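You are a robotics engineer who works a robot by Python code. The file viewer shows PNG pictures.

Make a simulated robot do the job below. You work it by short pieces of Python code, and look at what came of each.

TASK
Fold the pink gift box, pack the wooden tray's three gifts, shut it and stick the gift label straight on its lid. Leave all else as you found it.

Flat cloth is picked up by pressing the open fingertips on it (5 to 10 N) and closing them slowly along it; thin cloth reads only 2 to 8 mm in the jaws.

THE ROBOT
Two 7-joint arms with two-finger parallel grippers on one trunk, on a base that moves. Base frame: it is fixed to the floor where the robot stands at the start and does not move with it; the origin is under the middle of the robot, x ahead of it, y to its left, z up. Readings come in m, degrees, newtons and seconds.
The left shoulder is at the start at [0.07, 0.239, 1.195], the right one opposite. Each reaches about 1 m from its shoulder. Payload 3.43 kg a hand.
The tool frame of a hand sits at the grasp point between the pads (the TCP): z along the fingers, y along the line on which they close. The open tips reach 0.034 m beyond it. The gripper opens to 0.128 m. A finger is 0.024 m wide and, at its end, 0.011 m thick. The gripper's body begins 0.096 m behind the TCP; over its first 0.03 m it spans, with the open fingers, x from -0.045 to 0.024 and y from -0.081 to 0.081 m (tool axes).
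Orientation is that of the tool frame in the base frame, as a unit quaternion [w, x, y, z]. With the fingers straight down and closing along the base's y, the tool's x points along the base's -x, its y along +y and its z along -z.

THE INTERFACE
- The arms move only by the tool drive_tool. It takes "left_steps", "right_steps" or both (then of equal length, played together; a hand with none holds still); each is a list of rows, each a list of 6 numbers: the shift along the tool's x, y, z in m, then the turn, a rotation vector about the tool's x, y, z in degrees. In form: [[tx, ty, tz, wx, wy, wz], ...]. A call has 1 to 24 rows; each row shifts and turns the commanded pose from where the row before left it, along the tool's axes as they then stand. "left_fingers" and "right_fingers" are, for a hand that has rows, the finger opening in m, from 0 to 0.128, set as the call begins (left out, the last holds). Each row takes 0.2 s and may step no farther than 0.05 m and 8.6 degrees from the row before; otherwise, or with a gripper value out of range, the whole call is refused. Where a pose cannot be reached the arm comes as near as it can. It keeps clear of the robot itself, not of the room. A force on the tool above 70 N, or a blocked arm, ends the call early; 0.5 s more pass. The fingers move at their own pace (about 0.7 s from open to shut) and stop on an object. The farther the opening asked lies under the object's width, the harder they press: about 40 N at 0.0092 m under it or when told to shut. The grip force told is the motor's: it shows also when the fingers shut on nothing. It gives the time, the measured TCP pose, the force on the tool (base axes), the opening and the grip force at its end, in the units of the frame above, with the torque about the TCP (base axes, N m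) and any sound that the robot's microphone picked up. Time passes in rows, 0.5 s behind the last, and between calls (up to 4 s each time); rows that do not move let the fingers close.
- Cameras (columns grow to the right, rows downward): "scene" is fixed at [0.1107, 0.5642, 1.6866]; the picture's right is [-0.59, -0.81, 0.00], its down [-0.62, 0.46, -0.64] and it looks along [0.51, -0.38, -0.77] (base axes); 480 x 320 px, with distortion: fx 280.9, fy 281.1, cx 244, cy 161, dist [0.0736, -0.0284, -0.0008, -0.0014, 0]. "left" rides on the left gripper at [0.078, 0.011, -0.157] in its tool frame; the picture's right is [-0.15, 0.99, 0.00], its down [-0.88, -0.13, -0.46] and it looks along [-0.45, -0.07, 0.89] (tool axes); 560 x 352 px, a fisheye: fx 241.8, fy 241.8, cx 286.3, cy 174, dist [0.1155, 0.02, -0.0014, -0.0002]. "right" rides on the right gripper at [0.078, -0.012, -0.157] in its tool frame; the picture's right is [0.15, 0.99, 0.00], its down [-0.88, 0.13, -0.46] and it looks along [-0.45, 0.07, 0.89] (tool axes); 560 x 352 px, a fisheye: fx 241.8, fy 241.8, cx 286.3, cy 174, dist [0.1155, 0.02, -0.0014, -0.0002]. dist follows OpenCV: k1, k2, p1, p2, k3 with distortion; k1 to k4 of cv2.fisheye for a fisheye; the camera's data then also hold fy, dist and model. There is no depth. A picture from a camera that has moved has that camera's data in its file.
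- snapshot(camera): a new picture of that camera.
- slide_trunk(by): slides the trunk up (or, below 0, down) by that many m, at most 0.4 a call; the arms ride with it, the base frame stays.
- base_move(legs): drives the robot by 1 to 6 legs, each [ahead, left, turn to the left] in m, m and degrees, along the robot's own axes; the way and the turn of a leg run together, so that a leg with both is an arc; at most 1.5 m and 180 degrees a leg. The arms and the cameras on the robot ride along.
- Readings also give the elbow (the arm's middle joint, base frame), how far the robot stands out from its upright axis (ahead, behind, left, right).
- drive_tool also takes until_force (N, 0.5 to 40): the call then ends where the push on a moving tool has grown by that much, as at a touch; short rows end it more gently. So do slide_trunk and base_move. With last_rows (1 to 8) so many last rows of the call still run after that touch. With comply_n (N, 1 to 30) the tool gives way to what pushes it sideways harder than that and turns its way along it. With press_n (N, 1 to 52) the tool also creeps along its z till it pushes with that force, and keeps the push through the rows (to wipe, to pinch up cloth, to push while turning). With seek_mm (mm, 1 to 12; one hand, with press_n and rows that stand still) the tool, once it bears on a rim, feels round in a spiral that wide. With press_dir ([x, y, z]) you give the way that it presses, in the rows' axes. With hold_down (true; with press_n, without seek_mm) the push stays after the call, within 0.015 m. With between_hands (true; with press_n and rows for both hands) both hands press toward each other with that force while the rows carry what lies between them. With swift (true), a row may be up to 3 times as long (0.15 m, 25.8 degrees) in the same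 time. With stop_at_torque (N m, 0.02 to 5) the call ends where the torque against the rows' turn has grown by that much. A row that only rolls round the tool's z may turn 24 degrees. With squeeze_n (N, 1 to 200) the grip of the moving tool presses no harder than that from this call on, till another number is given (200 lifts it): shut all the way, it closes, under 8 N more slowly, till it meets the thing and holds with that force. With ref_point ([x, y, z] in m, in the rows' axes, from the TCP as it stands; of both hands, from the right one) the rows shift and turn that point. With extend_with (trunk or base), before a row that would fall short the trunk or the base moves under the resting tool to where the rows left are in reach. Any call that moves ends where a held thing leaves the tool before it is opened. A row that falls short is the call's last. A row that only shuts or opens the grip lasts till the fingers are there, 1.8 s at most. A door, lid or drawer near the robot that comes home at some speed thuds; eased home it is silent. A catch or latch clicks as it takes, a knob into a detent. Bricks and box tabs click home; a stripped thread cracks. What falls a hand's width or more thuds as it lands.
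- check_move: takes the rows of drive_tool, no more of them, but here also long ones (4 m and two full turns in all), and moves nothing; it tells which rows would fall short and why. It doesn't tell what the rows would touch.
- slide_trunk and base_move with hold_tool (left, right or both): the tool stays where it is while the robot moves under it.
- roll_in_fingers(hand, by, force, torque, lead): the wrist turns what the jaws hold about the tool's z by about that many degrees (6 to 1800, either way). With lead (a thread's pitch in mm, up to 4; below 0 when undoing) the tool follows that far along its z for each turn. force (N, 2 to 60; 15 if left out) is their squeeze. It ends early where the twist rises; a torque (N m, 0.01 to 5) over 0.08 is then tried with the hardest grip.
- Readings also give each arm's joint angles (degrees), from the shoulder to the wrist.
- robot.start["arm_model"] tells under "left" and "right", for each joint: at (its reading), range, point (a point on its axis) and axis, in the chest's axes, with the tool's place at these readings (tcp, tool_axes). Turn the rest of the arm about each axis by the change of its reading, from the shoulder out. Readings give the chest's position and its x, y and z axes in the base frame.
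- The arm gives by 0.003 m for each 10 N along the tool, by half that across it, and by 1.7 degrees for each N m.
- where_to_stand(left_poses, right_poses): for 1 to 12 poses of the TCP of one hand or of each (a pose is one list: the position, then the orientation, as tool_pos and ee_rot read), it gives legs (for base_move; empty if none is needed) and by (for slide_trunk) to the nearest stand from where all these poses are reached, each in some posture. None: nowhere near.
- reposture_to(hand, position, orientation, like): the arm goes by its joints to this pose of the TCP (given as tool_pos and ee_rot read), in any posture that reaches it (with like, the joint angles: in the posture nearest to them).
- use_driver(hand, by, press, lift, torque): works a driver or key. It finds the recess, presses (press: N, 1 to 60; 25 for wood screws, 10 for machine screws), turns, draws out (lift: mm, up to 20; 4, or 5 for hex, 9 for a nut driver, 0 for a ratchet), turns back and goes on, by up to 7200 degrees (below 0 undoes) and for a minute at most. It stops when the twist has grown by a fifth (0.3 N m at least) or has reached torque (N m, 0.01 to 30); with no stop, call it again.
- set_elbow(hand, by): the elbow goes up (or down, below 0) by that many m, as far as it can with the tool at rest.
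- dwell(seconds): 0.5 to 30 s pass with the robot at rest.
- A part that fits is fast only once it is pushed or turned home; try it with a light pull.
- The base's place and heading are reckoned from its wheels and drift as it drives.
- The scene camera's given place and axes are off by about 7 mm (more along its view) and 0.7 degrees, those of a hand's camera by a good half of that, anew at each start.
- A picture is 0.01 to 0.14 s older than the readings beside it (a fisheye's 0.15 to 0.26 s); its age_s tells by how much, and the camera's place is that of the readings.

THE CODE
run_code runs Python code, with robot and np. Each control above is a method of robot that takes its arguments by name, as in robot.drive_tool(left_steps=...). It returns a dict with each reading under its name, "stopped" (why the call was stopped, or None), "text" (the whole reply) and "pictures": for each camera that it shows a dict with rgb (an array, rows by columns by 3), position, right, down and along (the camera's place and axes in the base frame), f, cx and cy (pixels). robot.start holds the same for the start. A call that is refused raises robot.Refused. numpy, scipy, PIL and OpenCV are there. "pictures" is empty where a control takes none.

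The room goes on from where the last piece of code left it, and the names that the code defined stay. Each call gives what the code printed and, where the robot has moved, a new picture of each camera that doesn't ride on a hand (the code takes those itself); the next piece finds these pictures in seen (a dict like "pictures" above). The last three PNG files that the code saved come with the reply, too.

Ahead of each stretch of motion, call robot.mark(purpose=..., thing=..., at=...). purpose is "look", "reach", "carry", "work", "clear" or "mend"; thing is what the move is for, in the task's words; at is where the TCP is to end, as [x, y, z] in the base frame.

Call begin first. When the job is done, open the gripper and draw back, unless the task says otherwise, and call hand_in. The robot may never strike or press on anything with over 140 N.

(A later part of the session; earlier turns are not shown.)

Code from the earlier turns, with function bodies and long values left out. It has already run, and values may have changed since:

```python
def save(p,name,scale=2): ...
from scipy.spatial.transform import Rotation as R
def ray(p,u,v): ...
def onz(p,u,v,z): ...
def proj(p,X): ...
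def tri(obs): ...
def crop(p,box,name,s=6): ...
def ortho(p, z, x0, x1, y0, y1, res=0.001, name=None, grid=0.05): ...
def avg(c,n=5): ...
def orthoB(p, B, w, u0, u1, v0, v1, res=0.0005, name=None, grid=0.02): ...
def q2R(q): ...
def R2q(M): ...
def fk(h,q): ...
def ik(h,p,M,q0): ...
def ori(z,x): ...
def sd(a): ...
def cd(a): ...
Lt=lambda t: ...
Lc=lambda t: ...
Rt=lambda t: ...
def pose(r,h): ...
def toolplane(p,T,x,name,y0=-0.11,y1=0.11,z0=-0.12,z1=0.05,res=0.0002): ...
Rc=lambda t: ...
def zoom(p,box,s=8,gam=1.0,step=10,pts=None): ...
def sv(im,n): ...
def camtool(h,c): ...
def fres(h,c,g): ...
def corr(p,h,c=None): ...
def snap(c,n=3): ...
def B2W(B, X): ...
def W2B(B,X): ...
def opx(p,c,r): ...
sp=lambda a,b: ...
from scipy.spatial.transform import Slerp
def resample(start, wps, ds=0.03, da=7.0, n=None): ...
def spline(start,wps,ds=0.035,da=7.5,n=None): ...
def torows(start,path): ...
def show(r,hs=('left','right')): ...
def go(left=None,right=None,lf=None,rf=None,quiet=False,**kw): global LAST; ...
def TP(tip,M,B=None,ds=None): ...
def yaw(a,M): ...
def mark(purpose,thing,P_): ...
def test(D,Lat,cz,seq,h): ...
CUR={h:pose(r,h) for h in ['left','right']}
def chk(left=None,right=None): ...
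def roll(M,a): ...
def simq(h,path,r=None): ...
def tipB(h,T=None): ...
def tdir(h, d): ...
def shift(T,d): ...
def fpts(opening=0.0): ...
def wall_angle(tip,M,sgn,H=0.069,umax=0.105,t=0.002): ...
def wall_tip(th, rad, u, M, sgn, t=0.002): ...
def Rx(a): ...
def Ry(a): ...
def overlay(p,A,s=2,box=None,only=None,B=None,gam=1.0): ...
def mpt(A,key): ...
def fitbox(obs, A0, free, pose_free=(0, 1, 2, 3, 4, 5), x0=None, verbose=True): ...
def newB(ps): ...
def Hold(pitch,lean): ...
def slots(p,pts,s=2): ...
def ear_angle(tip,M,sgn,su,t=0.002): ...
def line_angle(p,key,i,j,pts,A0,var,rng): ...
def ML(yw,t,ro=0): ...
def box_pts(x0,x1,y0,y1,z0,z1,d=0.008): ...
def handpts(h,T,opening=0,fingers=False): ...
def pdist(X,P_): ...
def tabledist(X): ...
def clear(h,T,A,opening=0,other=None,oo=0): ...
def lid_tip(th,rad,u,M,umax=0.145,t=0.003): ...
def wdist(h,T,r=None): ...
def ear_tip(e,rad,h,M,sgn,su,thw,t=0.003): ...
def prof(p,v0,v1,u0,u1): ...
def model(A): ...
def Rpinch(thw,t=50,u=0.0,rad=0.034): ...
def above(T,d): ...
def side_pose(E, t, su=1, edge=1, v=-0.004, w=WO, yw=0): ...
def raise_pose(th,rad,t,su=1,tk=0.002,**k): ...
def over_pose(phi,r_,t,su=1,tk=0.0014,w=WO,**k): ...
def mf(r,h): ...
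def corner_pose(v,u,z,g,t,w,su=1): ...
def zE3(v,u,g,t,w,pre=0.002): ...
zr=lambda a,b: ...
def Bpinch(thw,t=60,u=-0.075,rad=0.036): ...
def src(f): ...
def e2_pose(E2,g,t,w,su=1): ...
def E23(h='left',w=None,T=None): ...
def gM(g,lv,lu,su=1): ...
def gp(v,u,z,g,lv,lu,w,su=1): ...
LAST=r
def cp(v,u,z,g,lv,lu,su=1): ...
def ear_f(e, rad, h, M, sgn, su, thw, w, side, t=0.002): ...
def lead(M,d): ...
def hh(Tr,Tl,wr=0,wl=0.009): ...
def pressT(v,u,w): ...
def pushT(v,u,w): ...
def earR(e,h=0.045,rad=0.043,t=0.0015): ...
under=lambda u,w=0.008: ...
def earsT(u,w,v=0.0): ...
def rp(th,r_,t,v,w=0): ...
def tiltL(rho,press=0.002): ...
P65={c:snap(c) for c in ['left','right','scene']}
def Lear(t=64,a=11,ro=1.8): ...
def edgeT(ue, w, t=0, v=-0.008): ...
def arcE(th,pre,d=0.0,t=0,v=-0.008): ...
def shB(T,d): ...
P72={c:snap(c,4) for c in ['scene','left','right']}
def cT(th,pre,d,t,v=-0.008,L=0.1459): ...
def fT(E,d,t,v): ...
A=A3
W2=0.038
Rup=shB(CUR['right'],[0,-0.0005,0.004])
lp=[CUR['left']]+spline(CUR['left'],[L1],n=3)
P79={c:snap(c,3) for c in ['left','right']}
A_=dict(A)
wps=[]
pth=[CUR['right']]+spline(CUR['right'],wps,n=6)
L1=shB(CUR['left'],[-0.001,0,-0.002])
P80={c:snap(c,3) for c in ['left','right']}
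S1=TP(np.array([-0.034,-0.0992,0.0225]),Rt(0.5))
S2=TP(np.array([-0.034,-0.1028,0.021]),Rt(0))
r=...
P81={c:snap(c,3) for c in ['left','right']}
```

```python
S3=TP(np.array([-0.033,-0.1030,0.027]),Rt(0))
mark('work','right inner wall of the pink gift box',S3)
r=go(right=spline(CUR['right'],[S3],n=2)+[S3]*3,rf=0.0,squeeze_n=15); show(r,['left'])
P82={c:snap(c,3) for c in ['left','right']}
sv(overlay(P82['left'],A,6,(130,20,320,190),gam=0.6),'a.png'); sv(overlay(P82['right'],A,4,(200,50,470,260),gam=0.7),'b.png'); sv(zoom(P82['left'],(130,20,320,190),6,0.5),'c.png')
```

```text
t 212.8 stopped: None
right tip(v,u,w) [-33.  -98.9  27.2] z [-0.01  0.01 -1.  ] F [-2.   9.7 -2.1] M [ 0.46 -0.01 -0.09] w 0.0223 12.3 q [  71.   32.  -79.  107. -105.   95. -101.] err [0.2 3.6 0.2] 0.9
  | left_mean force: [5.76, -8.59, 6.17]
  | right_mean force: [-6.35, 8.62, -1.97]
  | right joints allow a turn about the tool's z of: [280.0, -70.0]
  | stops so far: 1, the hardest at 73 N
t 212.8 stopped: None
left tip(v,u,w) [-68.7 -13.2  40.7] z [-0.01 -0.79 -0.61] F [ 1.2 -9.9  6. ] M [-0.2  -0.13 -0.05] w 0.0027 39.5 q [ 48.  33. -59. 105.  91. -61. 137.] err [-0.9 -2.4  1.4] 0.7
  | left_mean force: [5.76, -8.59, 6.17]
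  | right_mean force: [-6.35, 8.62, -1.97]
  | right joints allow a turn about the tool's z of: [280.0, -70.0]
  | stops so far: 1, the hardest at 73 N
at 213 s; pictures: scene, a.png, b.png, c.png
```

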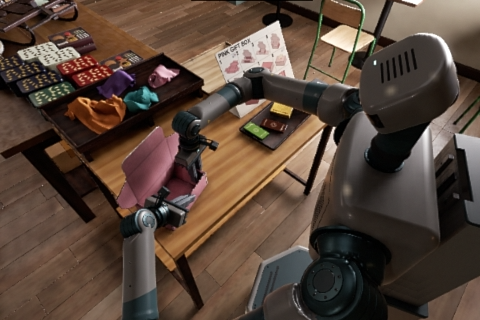

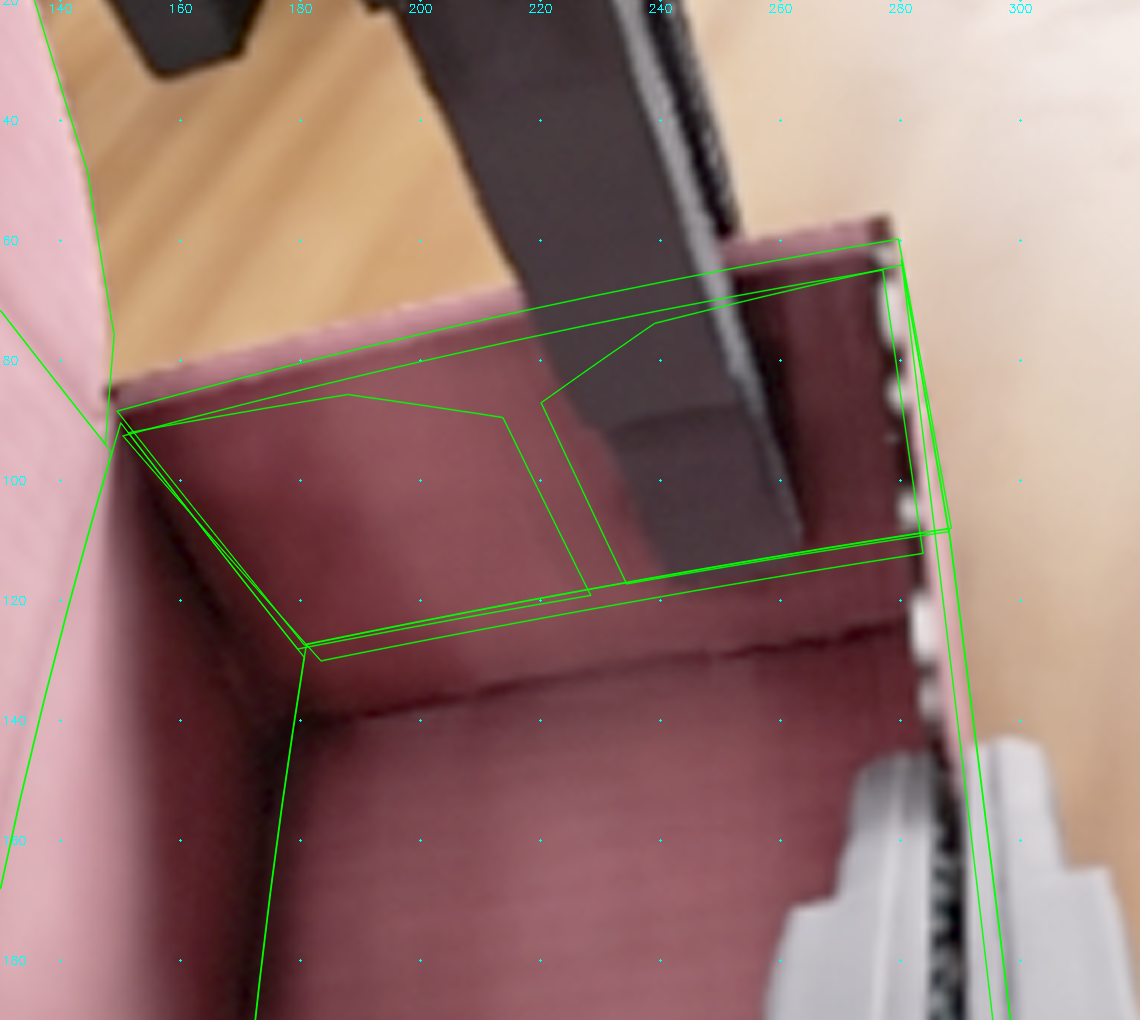

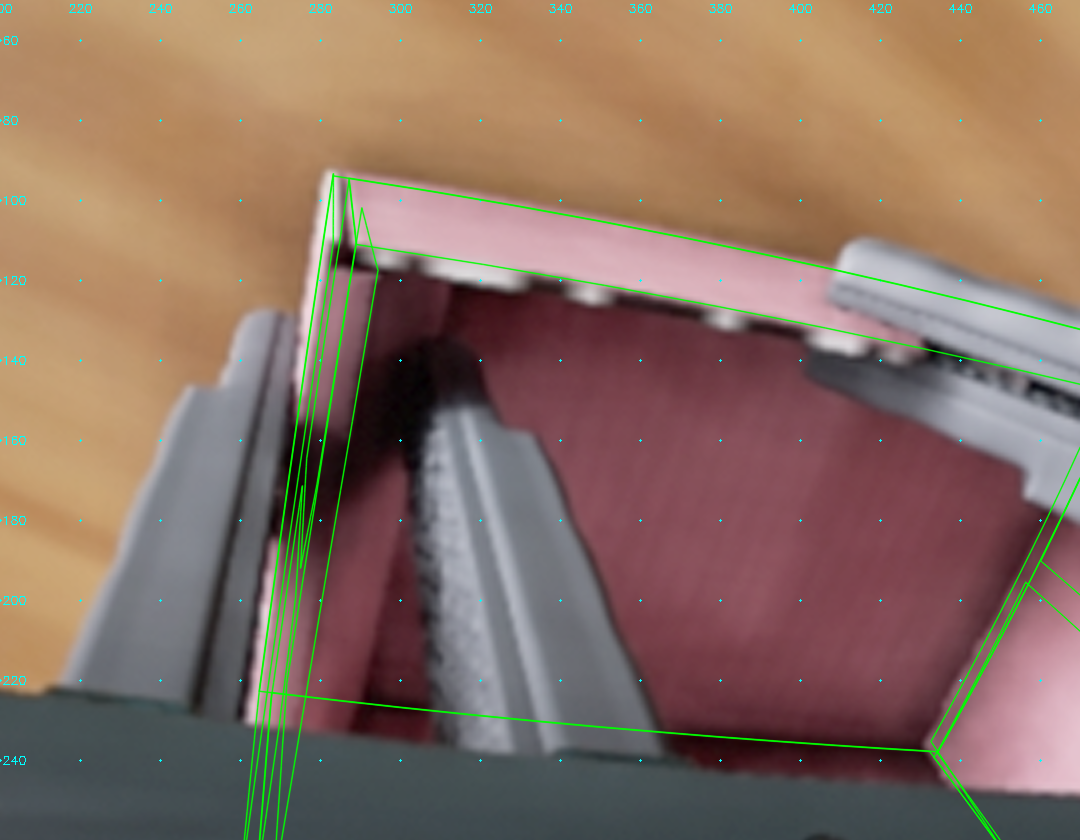

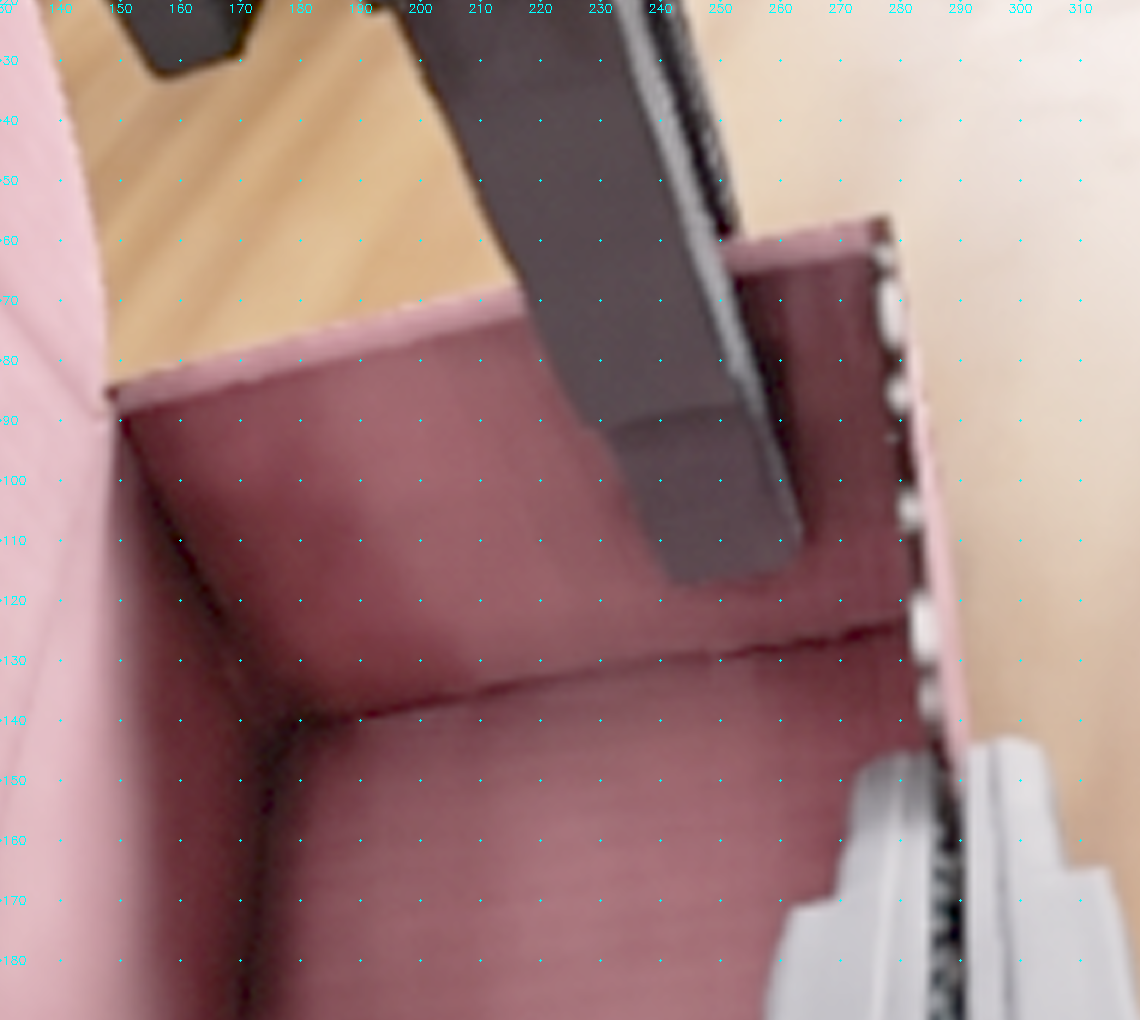

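```python
S4=TP(np.array([-0.033,-0.1030,0.0275]),Rt(0))
r=go(right=[S4]*5,rf=0.0,squeeze_n=28); show(r,['left'])
P83={c:snap(c,3) for c in ['left','right']}
sv(overlay(P83['left'],A,6,(130,20,320,190),gam=0.6),'a.png'); sv(zoom(P83['right'],(220,70,400,240),6,0.6),'b.png'); sv(zoom(P83['left'],(130,20,320,190),6,0.5),'c.png')
```

```text
t 214.4 stopped: None
right tip(v,u,w) [ -33.7 -101.7   29. ] z [-0.01  0.02 -1.  ] F [-1.6  3.3  3.3] M [ 0.85  0.2  -0.12] w 0.0114 15.3 q [  71.   32.  -79.  107. -105.   95. -101.] err [-0.5  0.7  1.5] 1.0
  | left_mean force: [4.05, -5.83, 5.66]
  | right_mean force: [-3.39, 3.79, 0.8]
  | right joints allow a turn about the tool's z of: [280.0, -70.0]
  | stops so far: 1, the hardest at 73 N
t 214.4 stopped: None
left tip(v,u,w) [-69.2 -11.7  41. ] z [-0.01 -0.79 -0.61] F [ 1.5 -6.5  3.2] M [ 0.26 -0.11 -0.01] w 0.0027 40.0 q [ 48.  33. -59. 105.  91. -61. 137.] err [-1.5 -0.9  1.8] 0.5
  | left_mean force: [4.05, -5.83, 5.66]
  | right_mean force: [-3.39, 3.79, 0.8]
  | right joints allow a turn about the tool's z of: [280.0, -70.0]
  | stops so far: 1, the hardest at 73 N
at 215 s; pictures: scene, a.png, b.png, c.png
```

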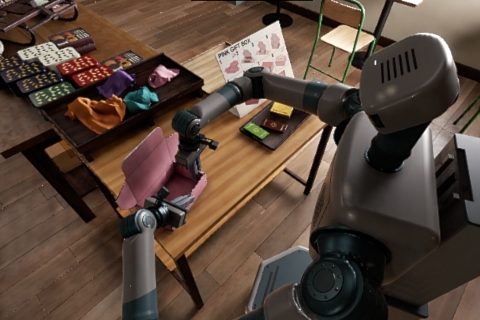

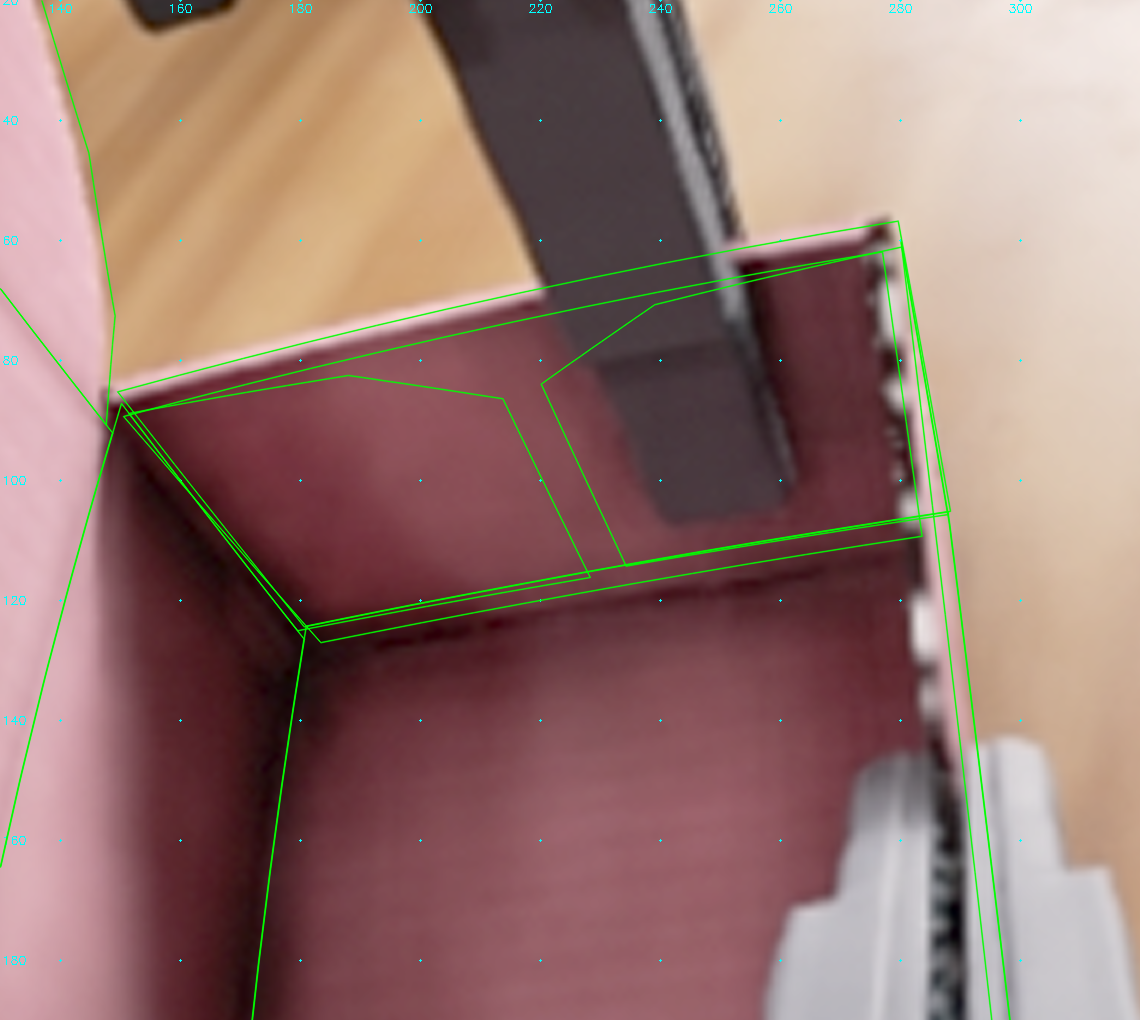

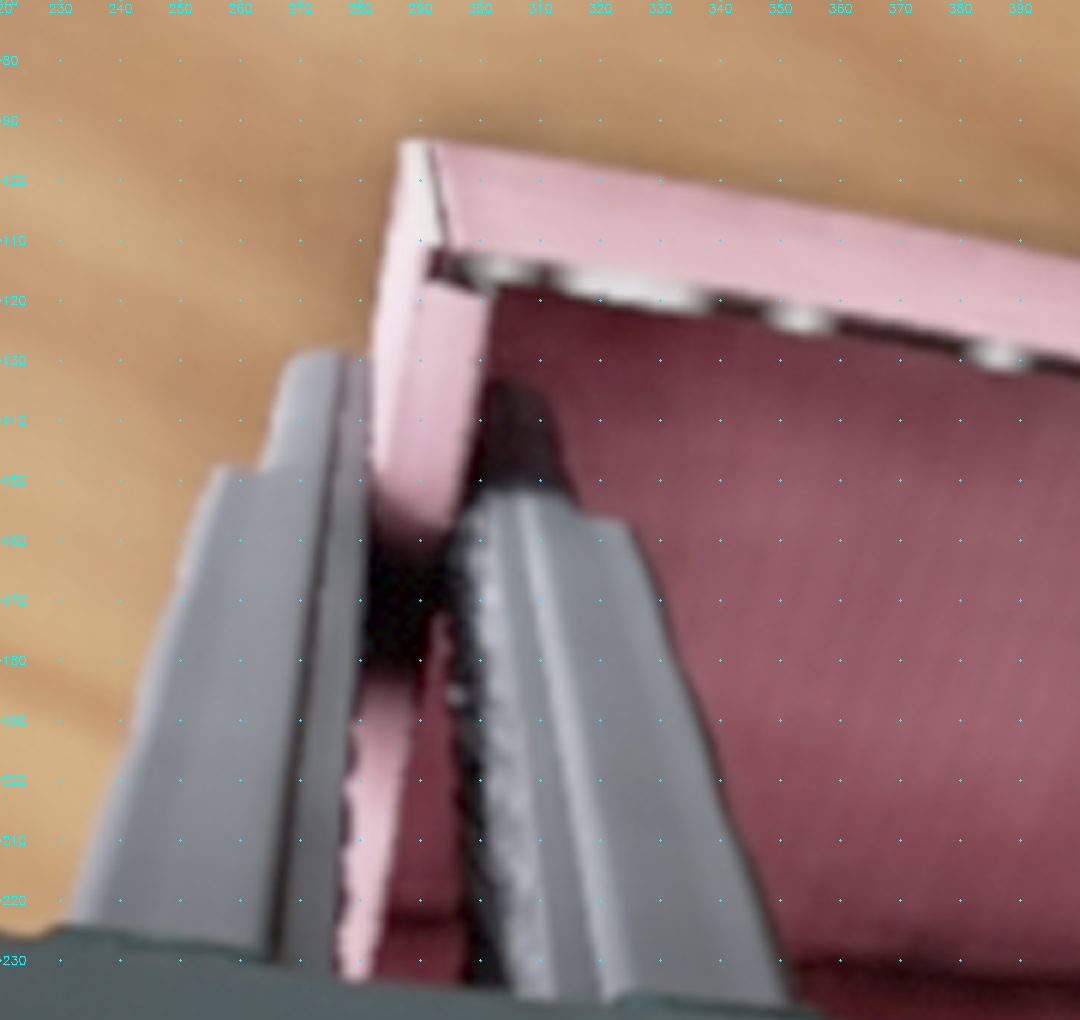

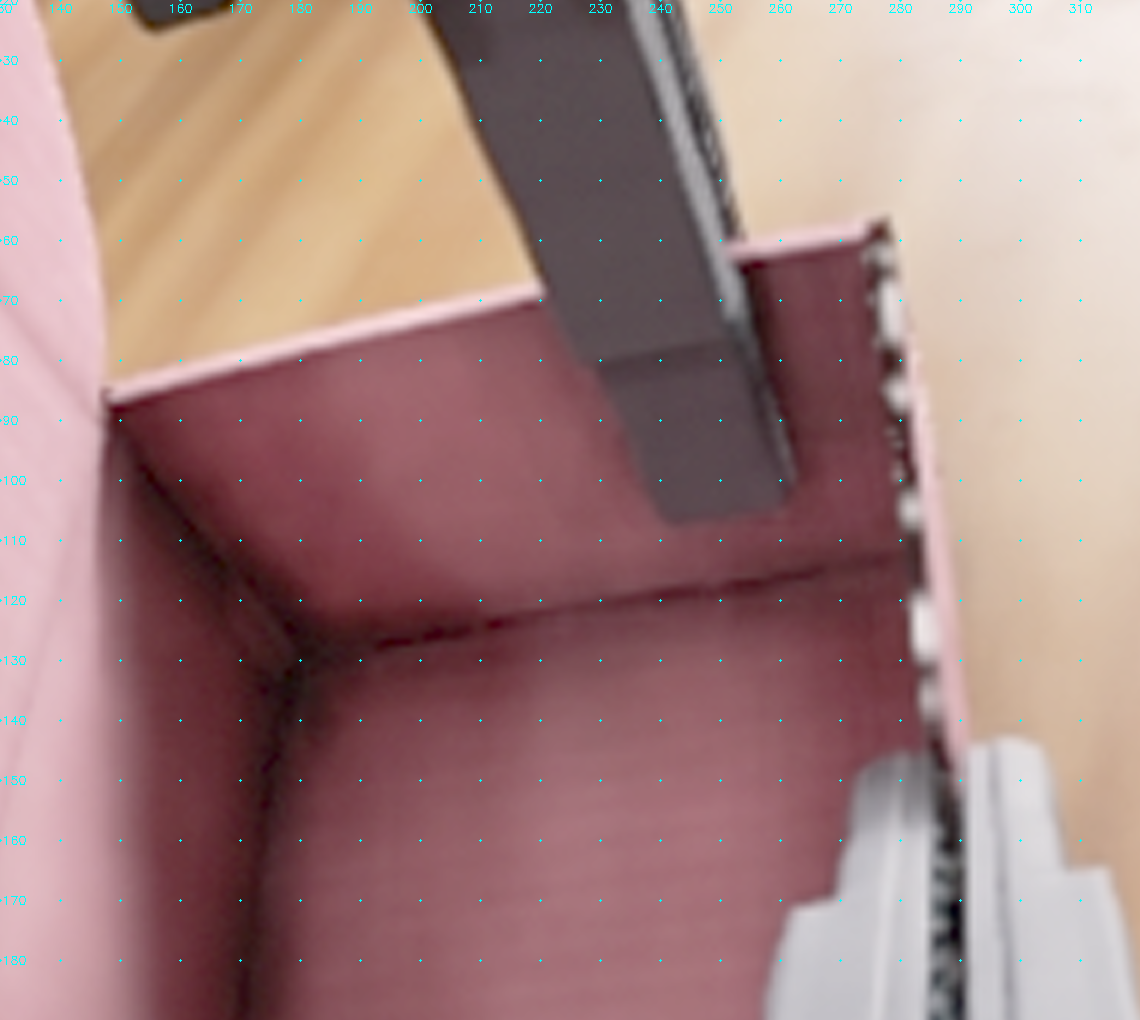

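```python
Ml=yaw(20,Lc(73))
def pressL(v,u,w): return TP(np.array([v,u,w])+0.011*Ml[:,0],Ml)
Mh=Slerp([0,1],R.from_matrix([Lc(52),Ml]))
wl=[TP(np.array([-0.068,-0.008,0.066]),Lc(52)),TP(np.array([-0.064,-0.010,0.092]),Mh(0.15).as_matrix()),TP(np.array([-0.025,-0.030,0.102]),Mh(0.6).as_matrix()),pressL(0.014,-0.072,0.089),pressL(0.020,-0.101,0.081)]
hop=spline(CUR['left'],wl,ds=0.028)
for T in hop: print(np.round(tipB('left',T)*1000,1),clear('left',T,A,0.010,CUR['right'],0.0095))
print(clear('left',pressL(0.02,-0.1025,0.0705),A,0.0,CUR['right'],0.0095))
chk(left=hop); simq('left',hop)
```

```text
[-68.   -8.   65.9] body: oL 43 F 46 iL 46 | fing: F 4 iL 51 oL 56 | hands 66
[-63.4 -10.3  92.7] body: wL 51 lid 61 oL 61 | fing: F 14 iL 69 oL 73 | hands 52
[-43.6 -20.6  99.2] body: wL 47 lid 52 oL 54 | fing: F 22 iL 72 oL 75 | hands 42
[-18.9 -33.7 102.4] body: lid 38 wL 38 tuck 44 | fing: F 40 lid 69 iR 70 | hands 34
[  1.6 -54.7 101.6] body: lid 26 wL 31 iL 36 | fing: lid 48 iR 49 F 52 | hands 19
[ 16.5 -78.2  98.8] body: lid 20 F 26 iL 30 | fing: iR 26 oR 32 lid 34 | hands 20
[  21.1 -104.    91.5] body: lid 15 F 18 B 29 | fing: oR 10 iR 10 BR 17 | hands 10
body: F 8 lid 15 iL 22 | fing: iR 1 oR 1 BR 7 | hands 14
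every row is in reach
2 [ 46.  34. -54. 108.  89. -54. 144.] 0.0 elb [-0.3   0.45  0.15]
5 [ 40.  25. -52. 102.  80. -39. 148.] 0.0 elb [-0.3  0.4  0.1]
6 [ 41.  22. -53. 100.  77. -38. 149.] 0.0 elb [-0.3   0.38  0.1 ]
at 215 s; pictures: scene
```

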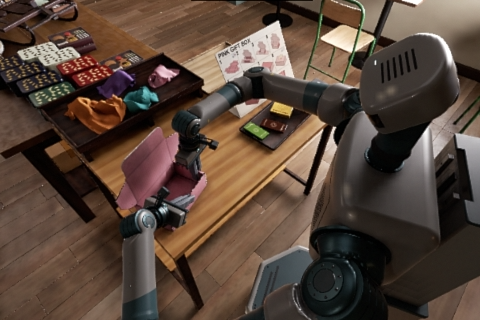

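```python
mark('reach','pink gift box: top of the right wall',hop[-1])
r=go(left=hop,lf=0.010); show(r,['right'])
P84={c:snap(c,3) for c in ['left','right']}
sv(overlay(P84['left'],A,5,(150,60,400,240),gam=0.6),'a.png'); sv(overlay(P84['right'],A,6,(220,70,400,240),gam=0.6),'b.png'); sv(zoom(P84['left'],(150,100,400,260),5,0.5),'c.png')
```

```text
t 216.7 stopped: None
left tip(v,u,w) [  20.4 -103.7   89. ] z [ 0.33 -0.9  -0.29] F [ 0.5 -0.1  0. ] M [ 0.03 -0.01  0.  ] w 0.0096 0.1 q [ 40.  22. -52. 101.  77. -39. 149.] err [-0.8  0.4 -2.7] 0.3
  | left joints allow a turn about the tool's z of: [360.0, -40.0]
  | stops so far: 1, the hardest at 73 N
t 216.7 stopped: None
right tip(v,u,w) [ -31.  -103.4   28.7] z [-0.  0. -1.] F [0.7 1.  3. ] M [-0.06  0.03  0.01] w 0.0087 22.4 q [  72.   32.  -79.  107. -105.   95. -101.] err [ 2.1 -0.5  1.2] 0.4
  | left joints allow a turn about the tool's z of: [360.0, -40.0]
  | stops so far: 1, the hardest at 73 N
at 217 s; pictures: scene, a.png, b.png, c.png
```

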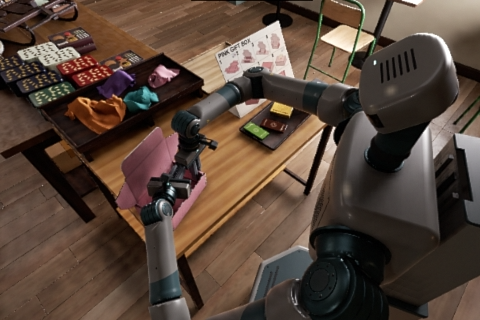

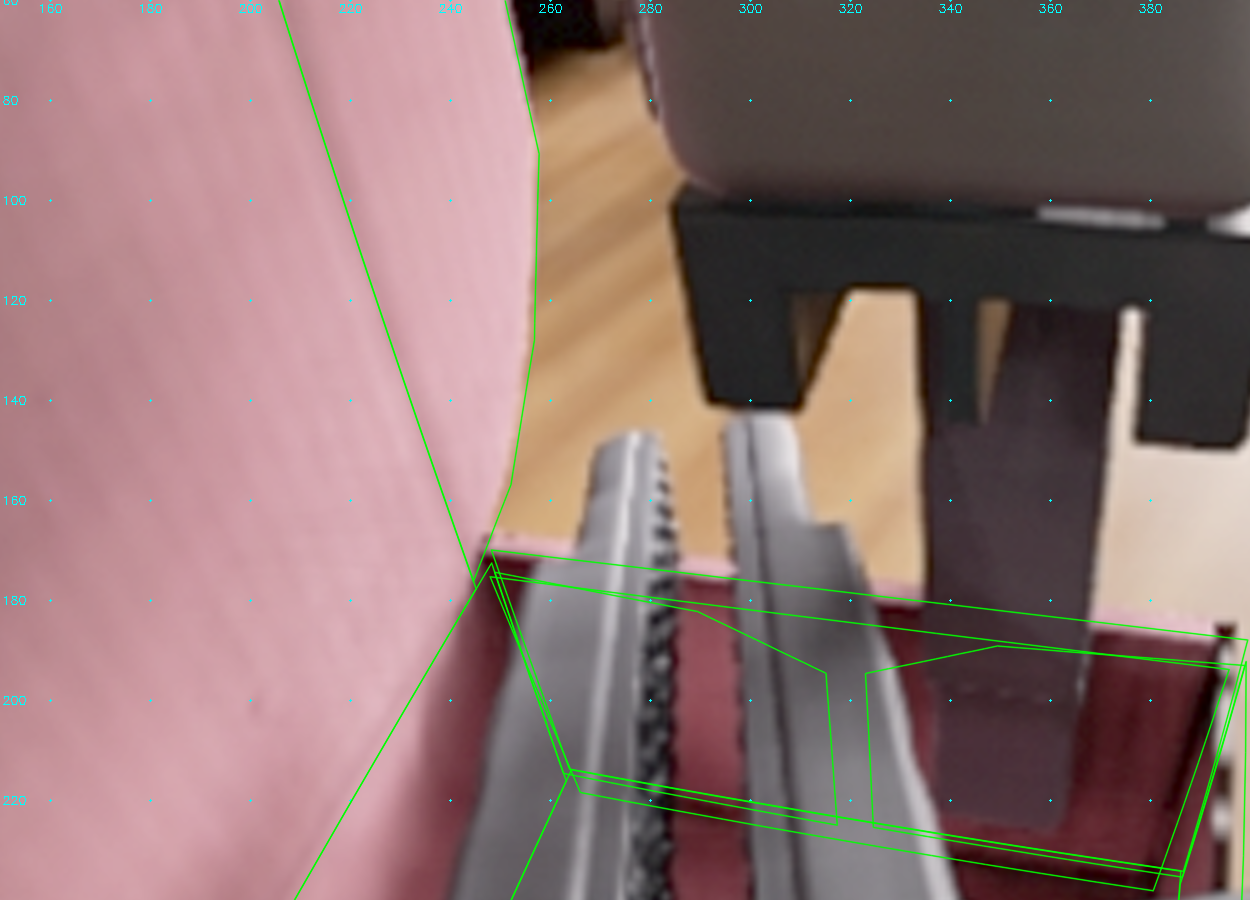

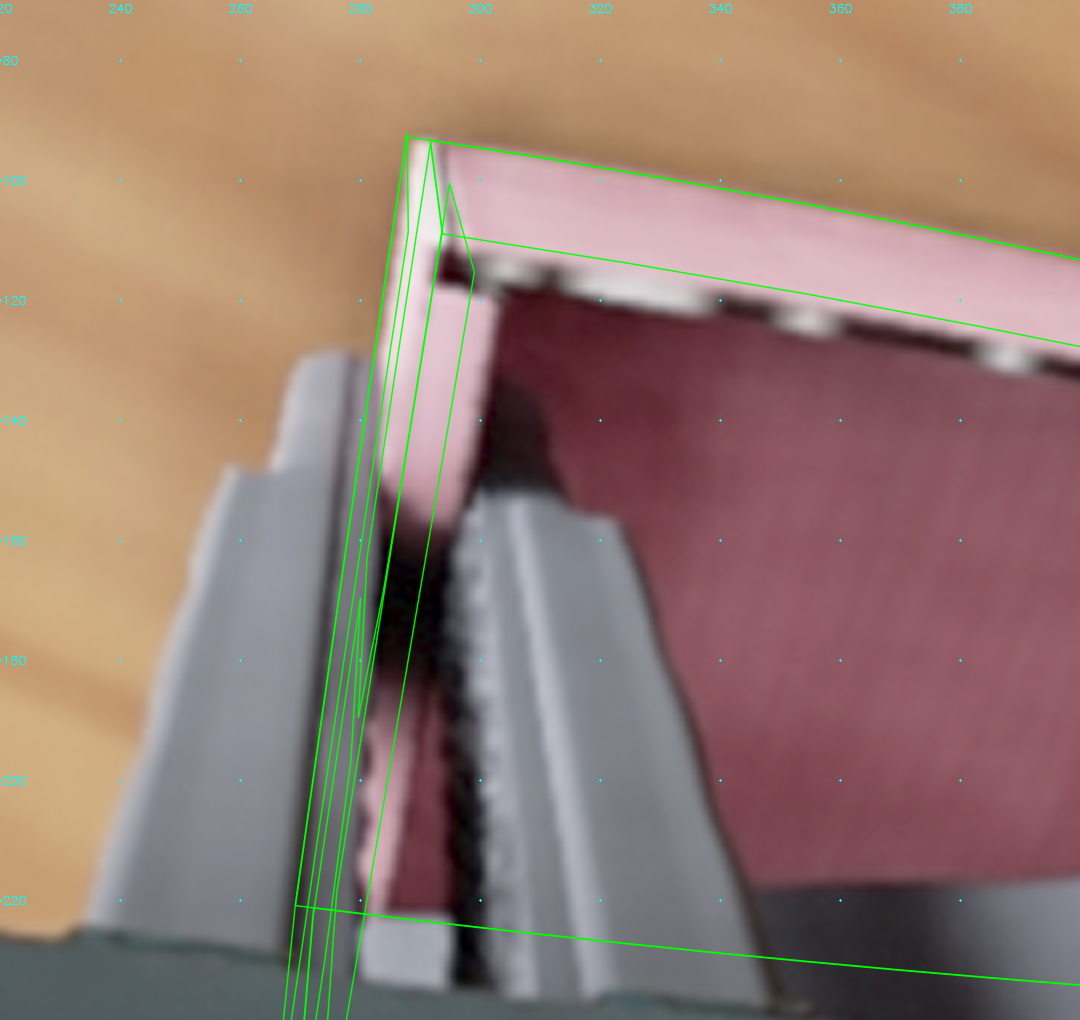

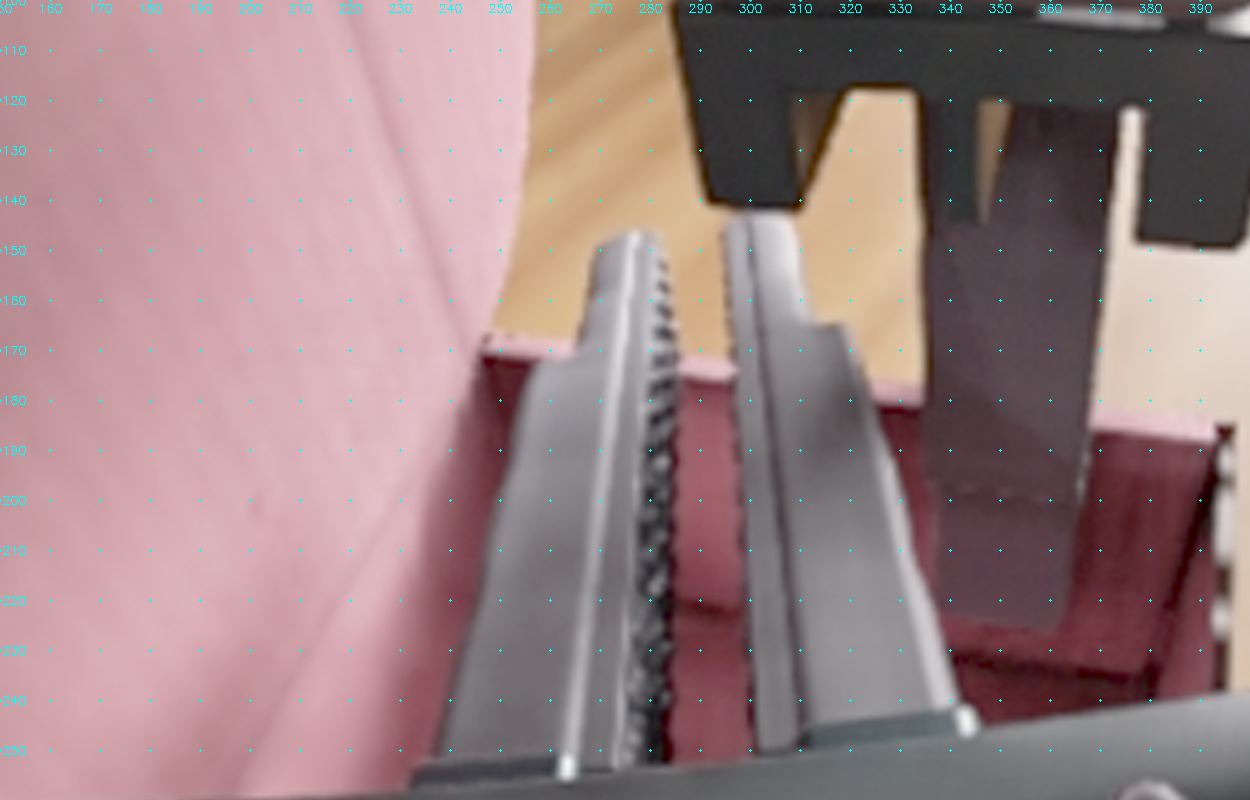

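```python
S5=TP(np.array([-0.033,-0.1030,0.0265]),Rt(-0.7))
pp=[pressL(0.020,-0.1025,w) for w in (0.078,0.074,0.070,0.066,0.062,0.058,0.055)]
mark('work','pink gift box: top of the right wall',pp[-1])
r=go(left=pp+[pp[-1]],right=[S5],lf=0.0,rf=0.0,squeeze_n=11)
P85={c:snap(c,3) for c in ['left','right']}
sv(zoom(P85['right'],(220,70,400,240),6,0.6),'b.png'); sv(zoom(P85['left'],(200,100,420,260),5,0.5),'c.png')
```

```text
t 218.7 stopped: None
left tip(v,u,w) [  19.4 -104.6   82.7] z [ 0.33 -0.91 -0.24] F [-5.8  0.8 31.2] M [-0.82 -0.25 -0.13] w 0.0 31.2 q [ 39.  22. -53.  99.  81. -36. 143.] err [-1.8  1.3 15.5] 3.0
right tip(v,u,w) [ -31.9 -101.9   26.4] z [ 0.   -0.01 -1.  ] F [ 4.7 -0.2  0.8] M [ 0.12 -0.03  0.07] w 0.0088 11.5 q [  72.   31.  -79.  106. -105.   95. -102.] err [ 1.1  0.9 -0.1] 0.4
  | left joints allow a turn about the tool's z of: [320.0, -30.0]
  | right joints allow a turn about the tool's z of: [280.0, -70.0]
  | heard: click, click
  | stops so far: 1, the hardest at 73 N
at 219 s; pictures: scene, b.png, c.png
```

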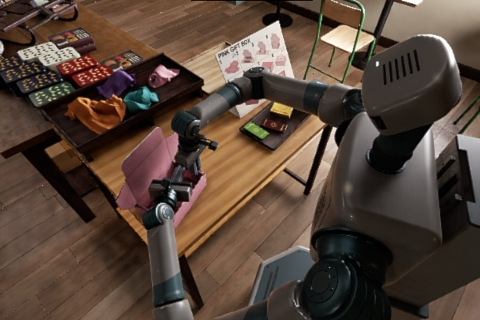

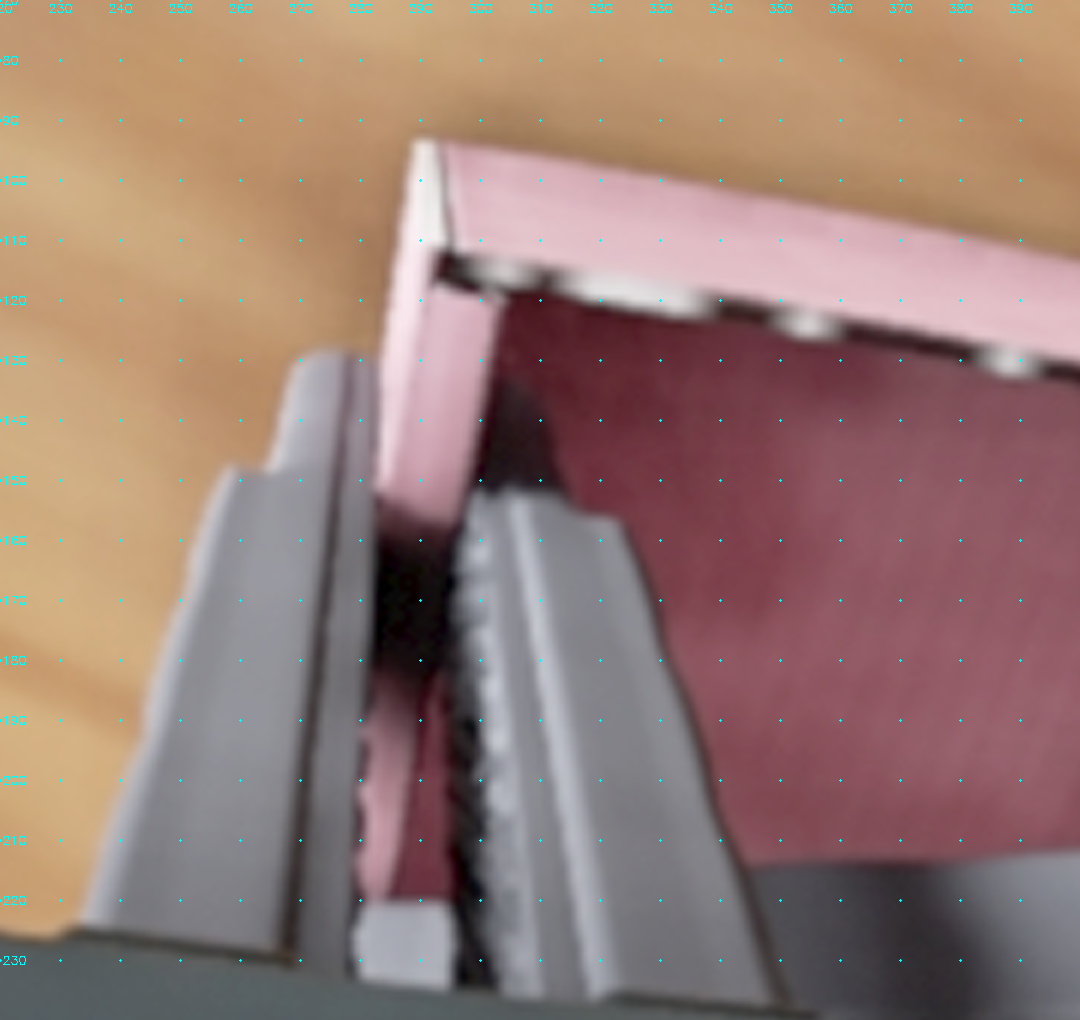

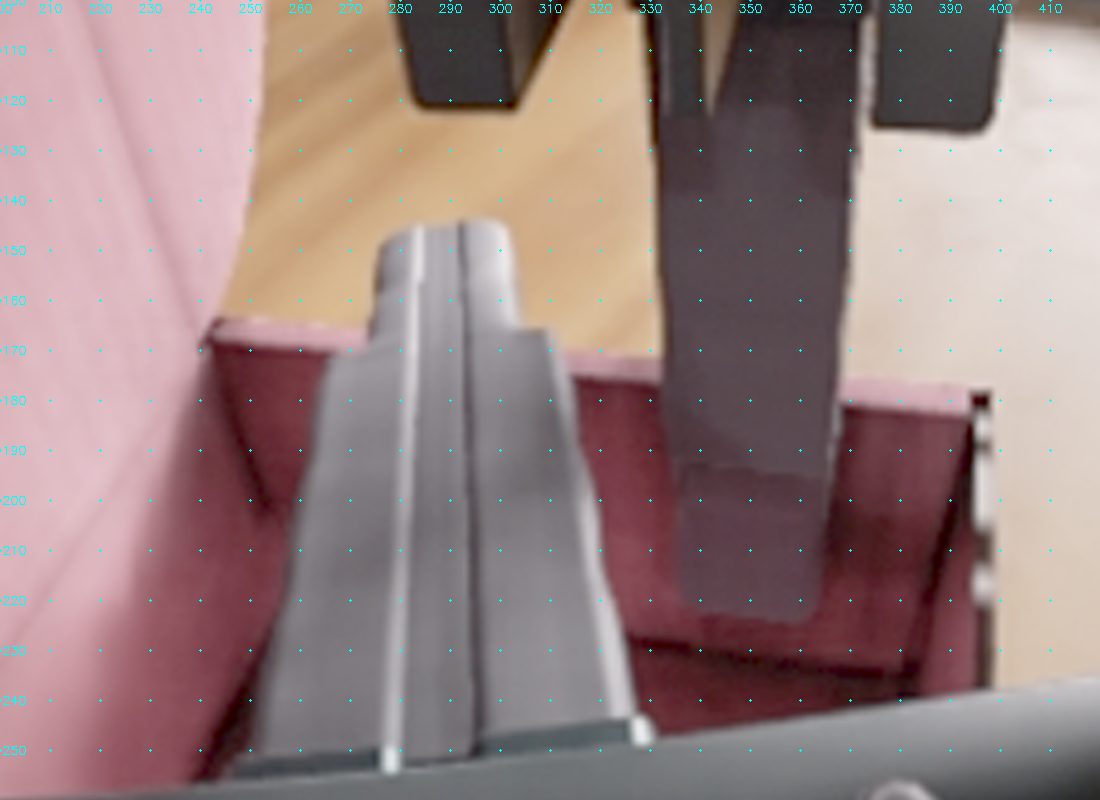

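```python
P85['scene']=snap('scene',8)
sv(zoom(P85['scene'],(230,80,340,160),10,0.8,5),'a.png')
sv(zoom(P72['left'],(325,0,460,80),8,1.0,5),'b.png')
sv(zoom(P65['right'],(0,0,560,352),2,0.8,20),'c.png')
```

```text
at 219 s; pictures: a.png, b.png, c.png
```

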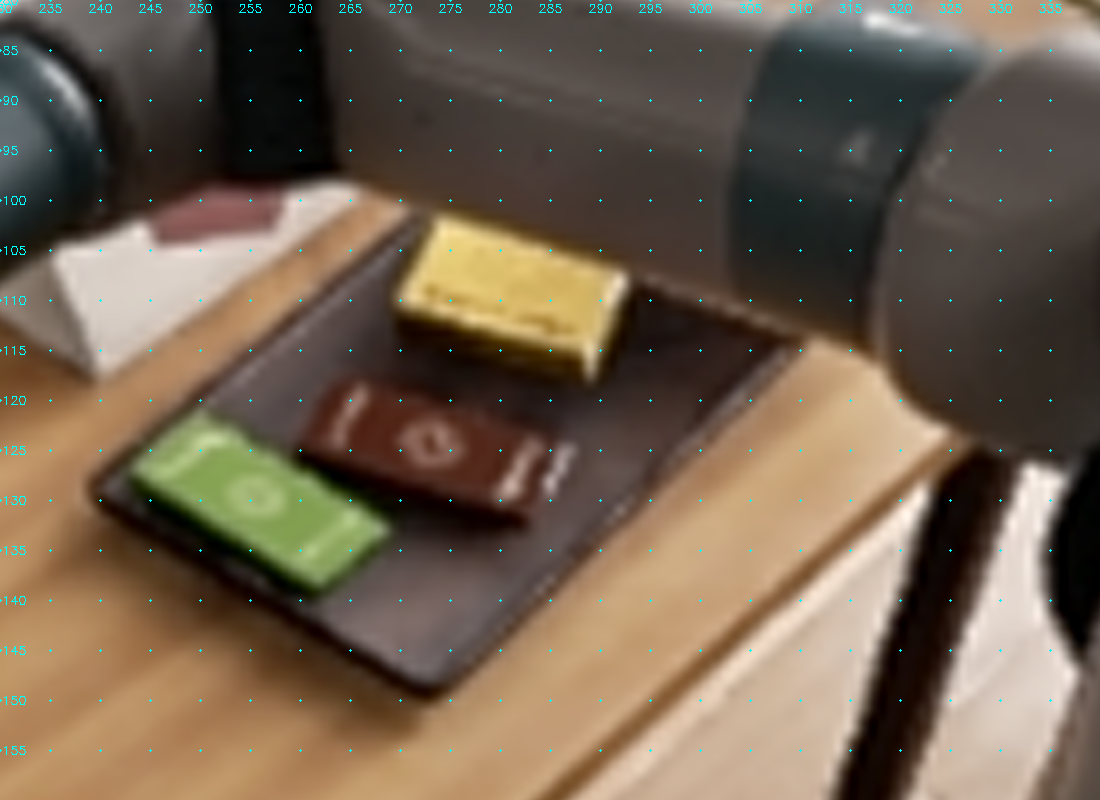

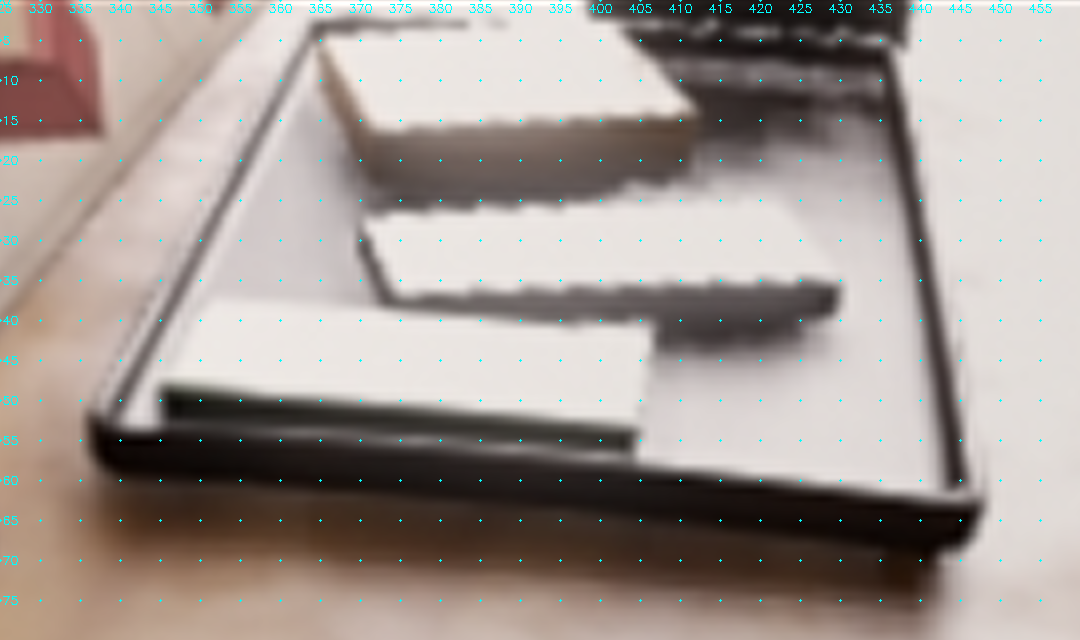

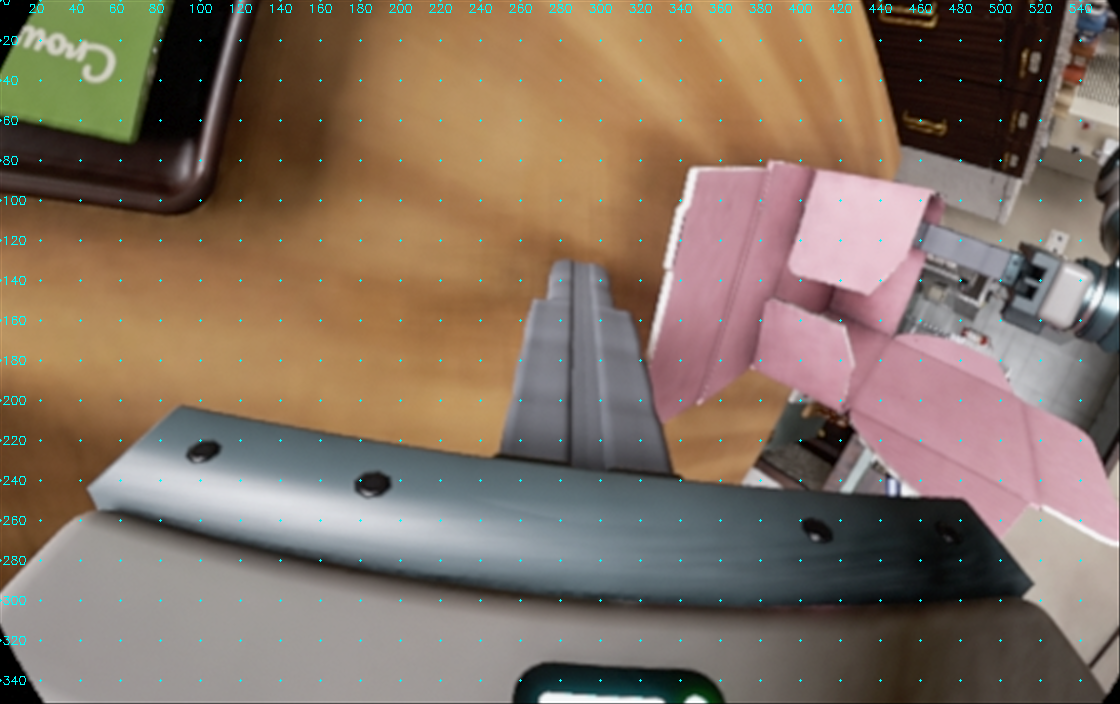

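```python
sv(zoom(P80['left'] if False else P72['scene'],(230,80,340,160),10,0.8,5),'a.png')
s_,l_=P85['scene'],P72['left']
for nm,o in [('G nearL(far x)',[(s_,243,127),(l_,345,48.3),(P65['right'],67,71)]),('G nearR',[(s_,262,139),(l_,404.7,53.5)]),('G farR',[(s_,269.3,132.7),(l_,407,40.3)]),('G farL',[(s_,250.3,121),(l_,351,37.3)]),
 ('B nearL',[(s_,259.8,124.7),(l_,374.5,37)]),('B nearR',[(s_,282.5,131.5),(l_,430,35.3)]),('B farR',[(s_,287.5,124.7),(l_,421.5,24.7)]),('B farL',[(s_,264.5,117.7),(l_,370.5,27)]),
 ('Y nearL',[(s_,269.5,110.3),(l_,371,16.3)]),('Y nearR',[(s_,288.5,114.7),(l_,412,14.3)]),('Y nearR bot',[(s_,289,118.7),(l_,411,22)]),
 ('tray nearL',[(s_,239,128.8),(l_,337,52.5)]),('tray nearR',[(s_,273,149.3),(l_,447,62.5)])]:
    X,e=tri(o); print(nm,np.round(X,4),np.round(np.array(e)*1000,1))
ortho(P72['scene'],0.825,0.62,1.0,-0.5,0.1,0.0007,'b.png')
for k in range(0,86):
    P_=globals().get('P%d'%k)
    if isinstance(P_,dict):
        for c,p in (P_.items() if 'rgb' not in P_ else [('?',P_)]):
            if isinstance(p,dict) and 'rgb' in p and p.get('model')=='fisheye':
                uv=proj(p,[[0.84,-0.21,0.83],[0.78,-0.38,0.88]]); d=np.linalg.norm(np.array(p['position'])-[0.84,-0.21,0.83])
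                if (uv[0]>0).all() and uv[0,0]<560 and uv[0,1]<230 and d<0.7: print(k,c,np.round(uv).tolist(),round(d,2))
```

```text
G nearL(far x) [0.8435 0.0239 0.8171] [3.7 1.9 2.3]
G nearR [ 0.7385 -0.0041  0.813 ] [3.1 3.1]
G farR [ 0.7479 -0.0523  0.8167] [3.8 3.8]
G farL [ 0.855  -0.0282  0.8166] [2.4 2.4]
B nearL [ 0.8136 -0.0511  0.8137] [2.9 2.9]
B nearR [ 0.717  -0.1042  0.8157] [1. 1.]
B farR [ 0.7433 -0.1561  0.8129] [4.9 4.9]
B farL [ 0.8398 -0.0987  0.8136] [4.4 4.4]
Y nearL [ 0.8573 -0.1432  0.8224] [3.1 3.1]
Y nearR [ 0.7783 -0.1941  0.823 ] [0.6 0.6]
Y nearR bot [ 0.7771 -0.1986  0.8009] [3.9 3.9]
tray nearL [0.8482 0.0421 0.8147] [4.6 4.6]
tray nearR [ 0.6649 -0.005   0.8129] [3.3 3.3]
67 left [[394.0, 21.0], [437.0, -14.0]] 0.66
68 left [[388.0, 11.0], [431.0, -22.0]] 0.68
69 left [[388.0, 11.0], [431.0, -22.0]] 0.68
70 left [[389.0, 10.0], [431.0, -23.0]] 0.68
71 left [[389.0, 7.0], [431.0, -26.0]] 0.69
72 left [[389.0, 7.0], [431.0, -26.0]] 0.69
73 left [[390.0, 7.0], [432.0, -26.0]] 0.69
at 219 s; pictures: a.png, b.png
```

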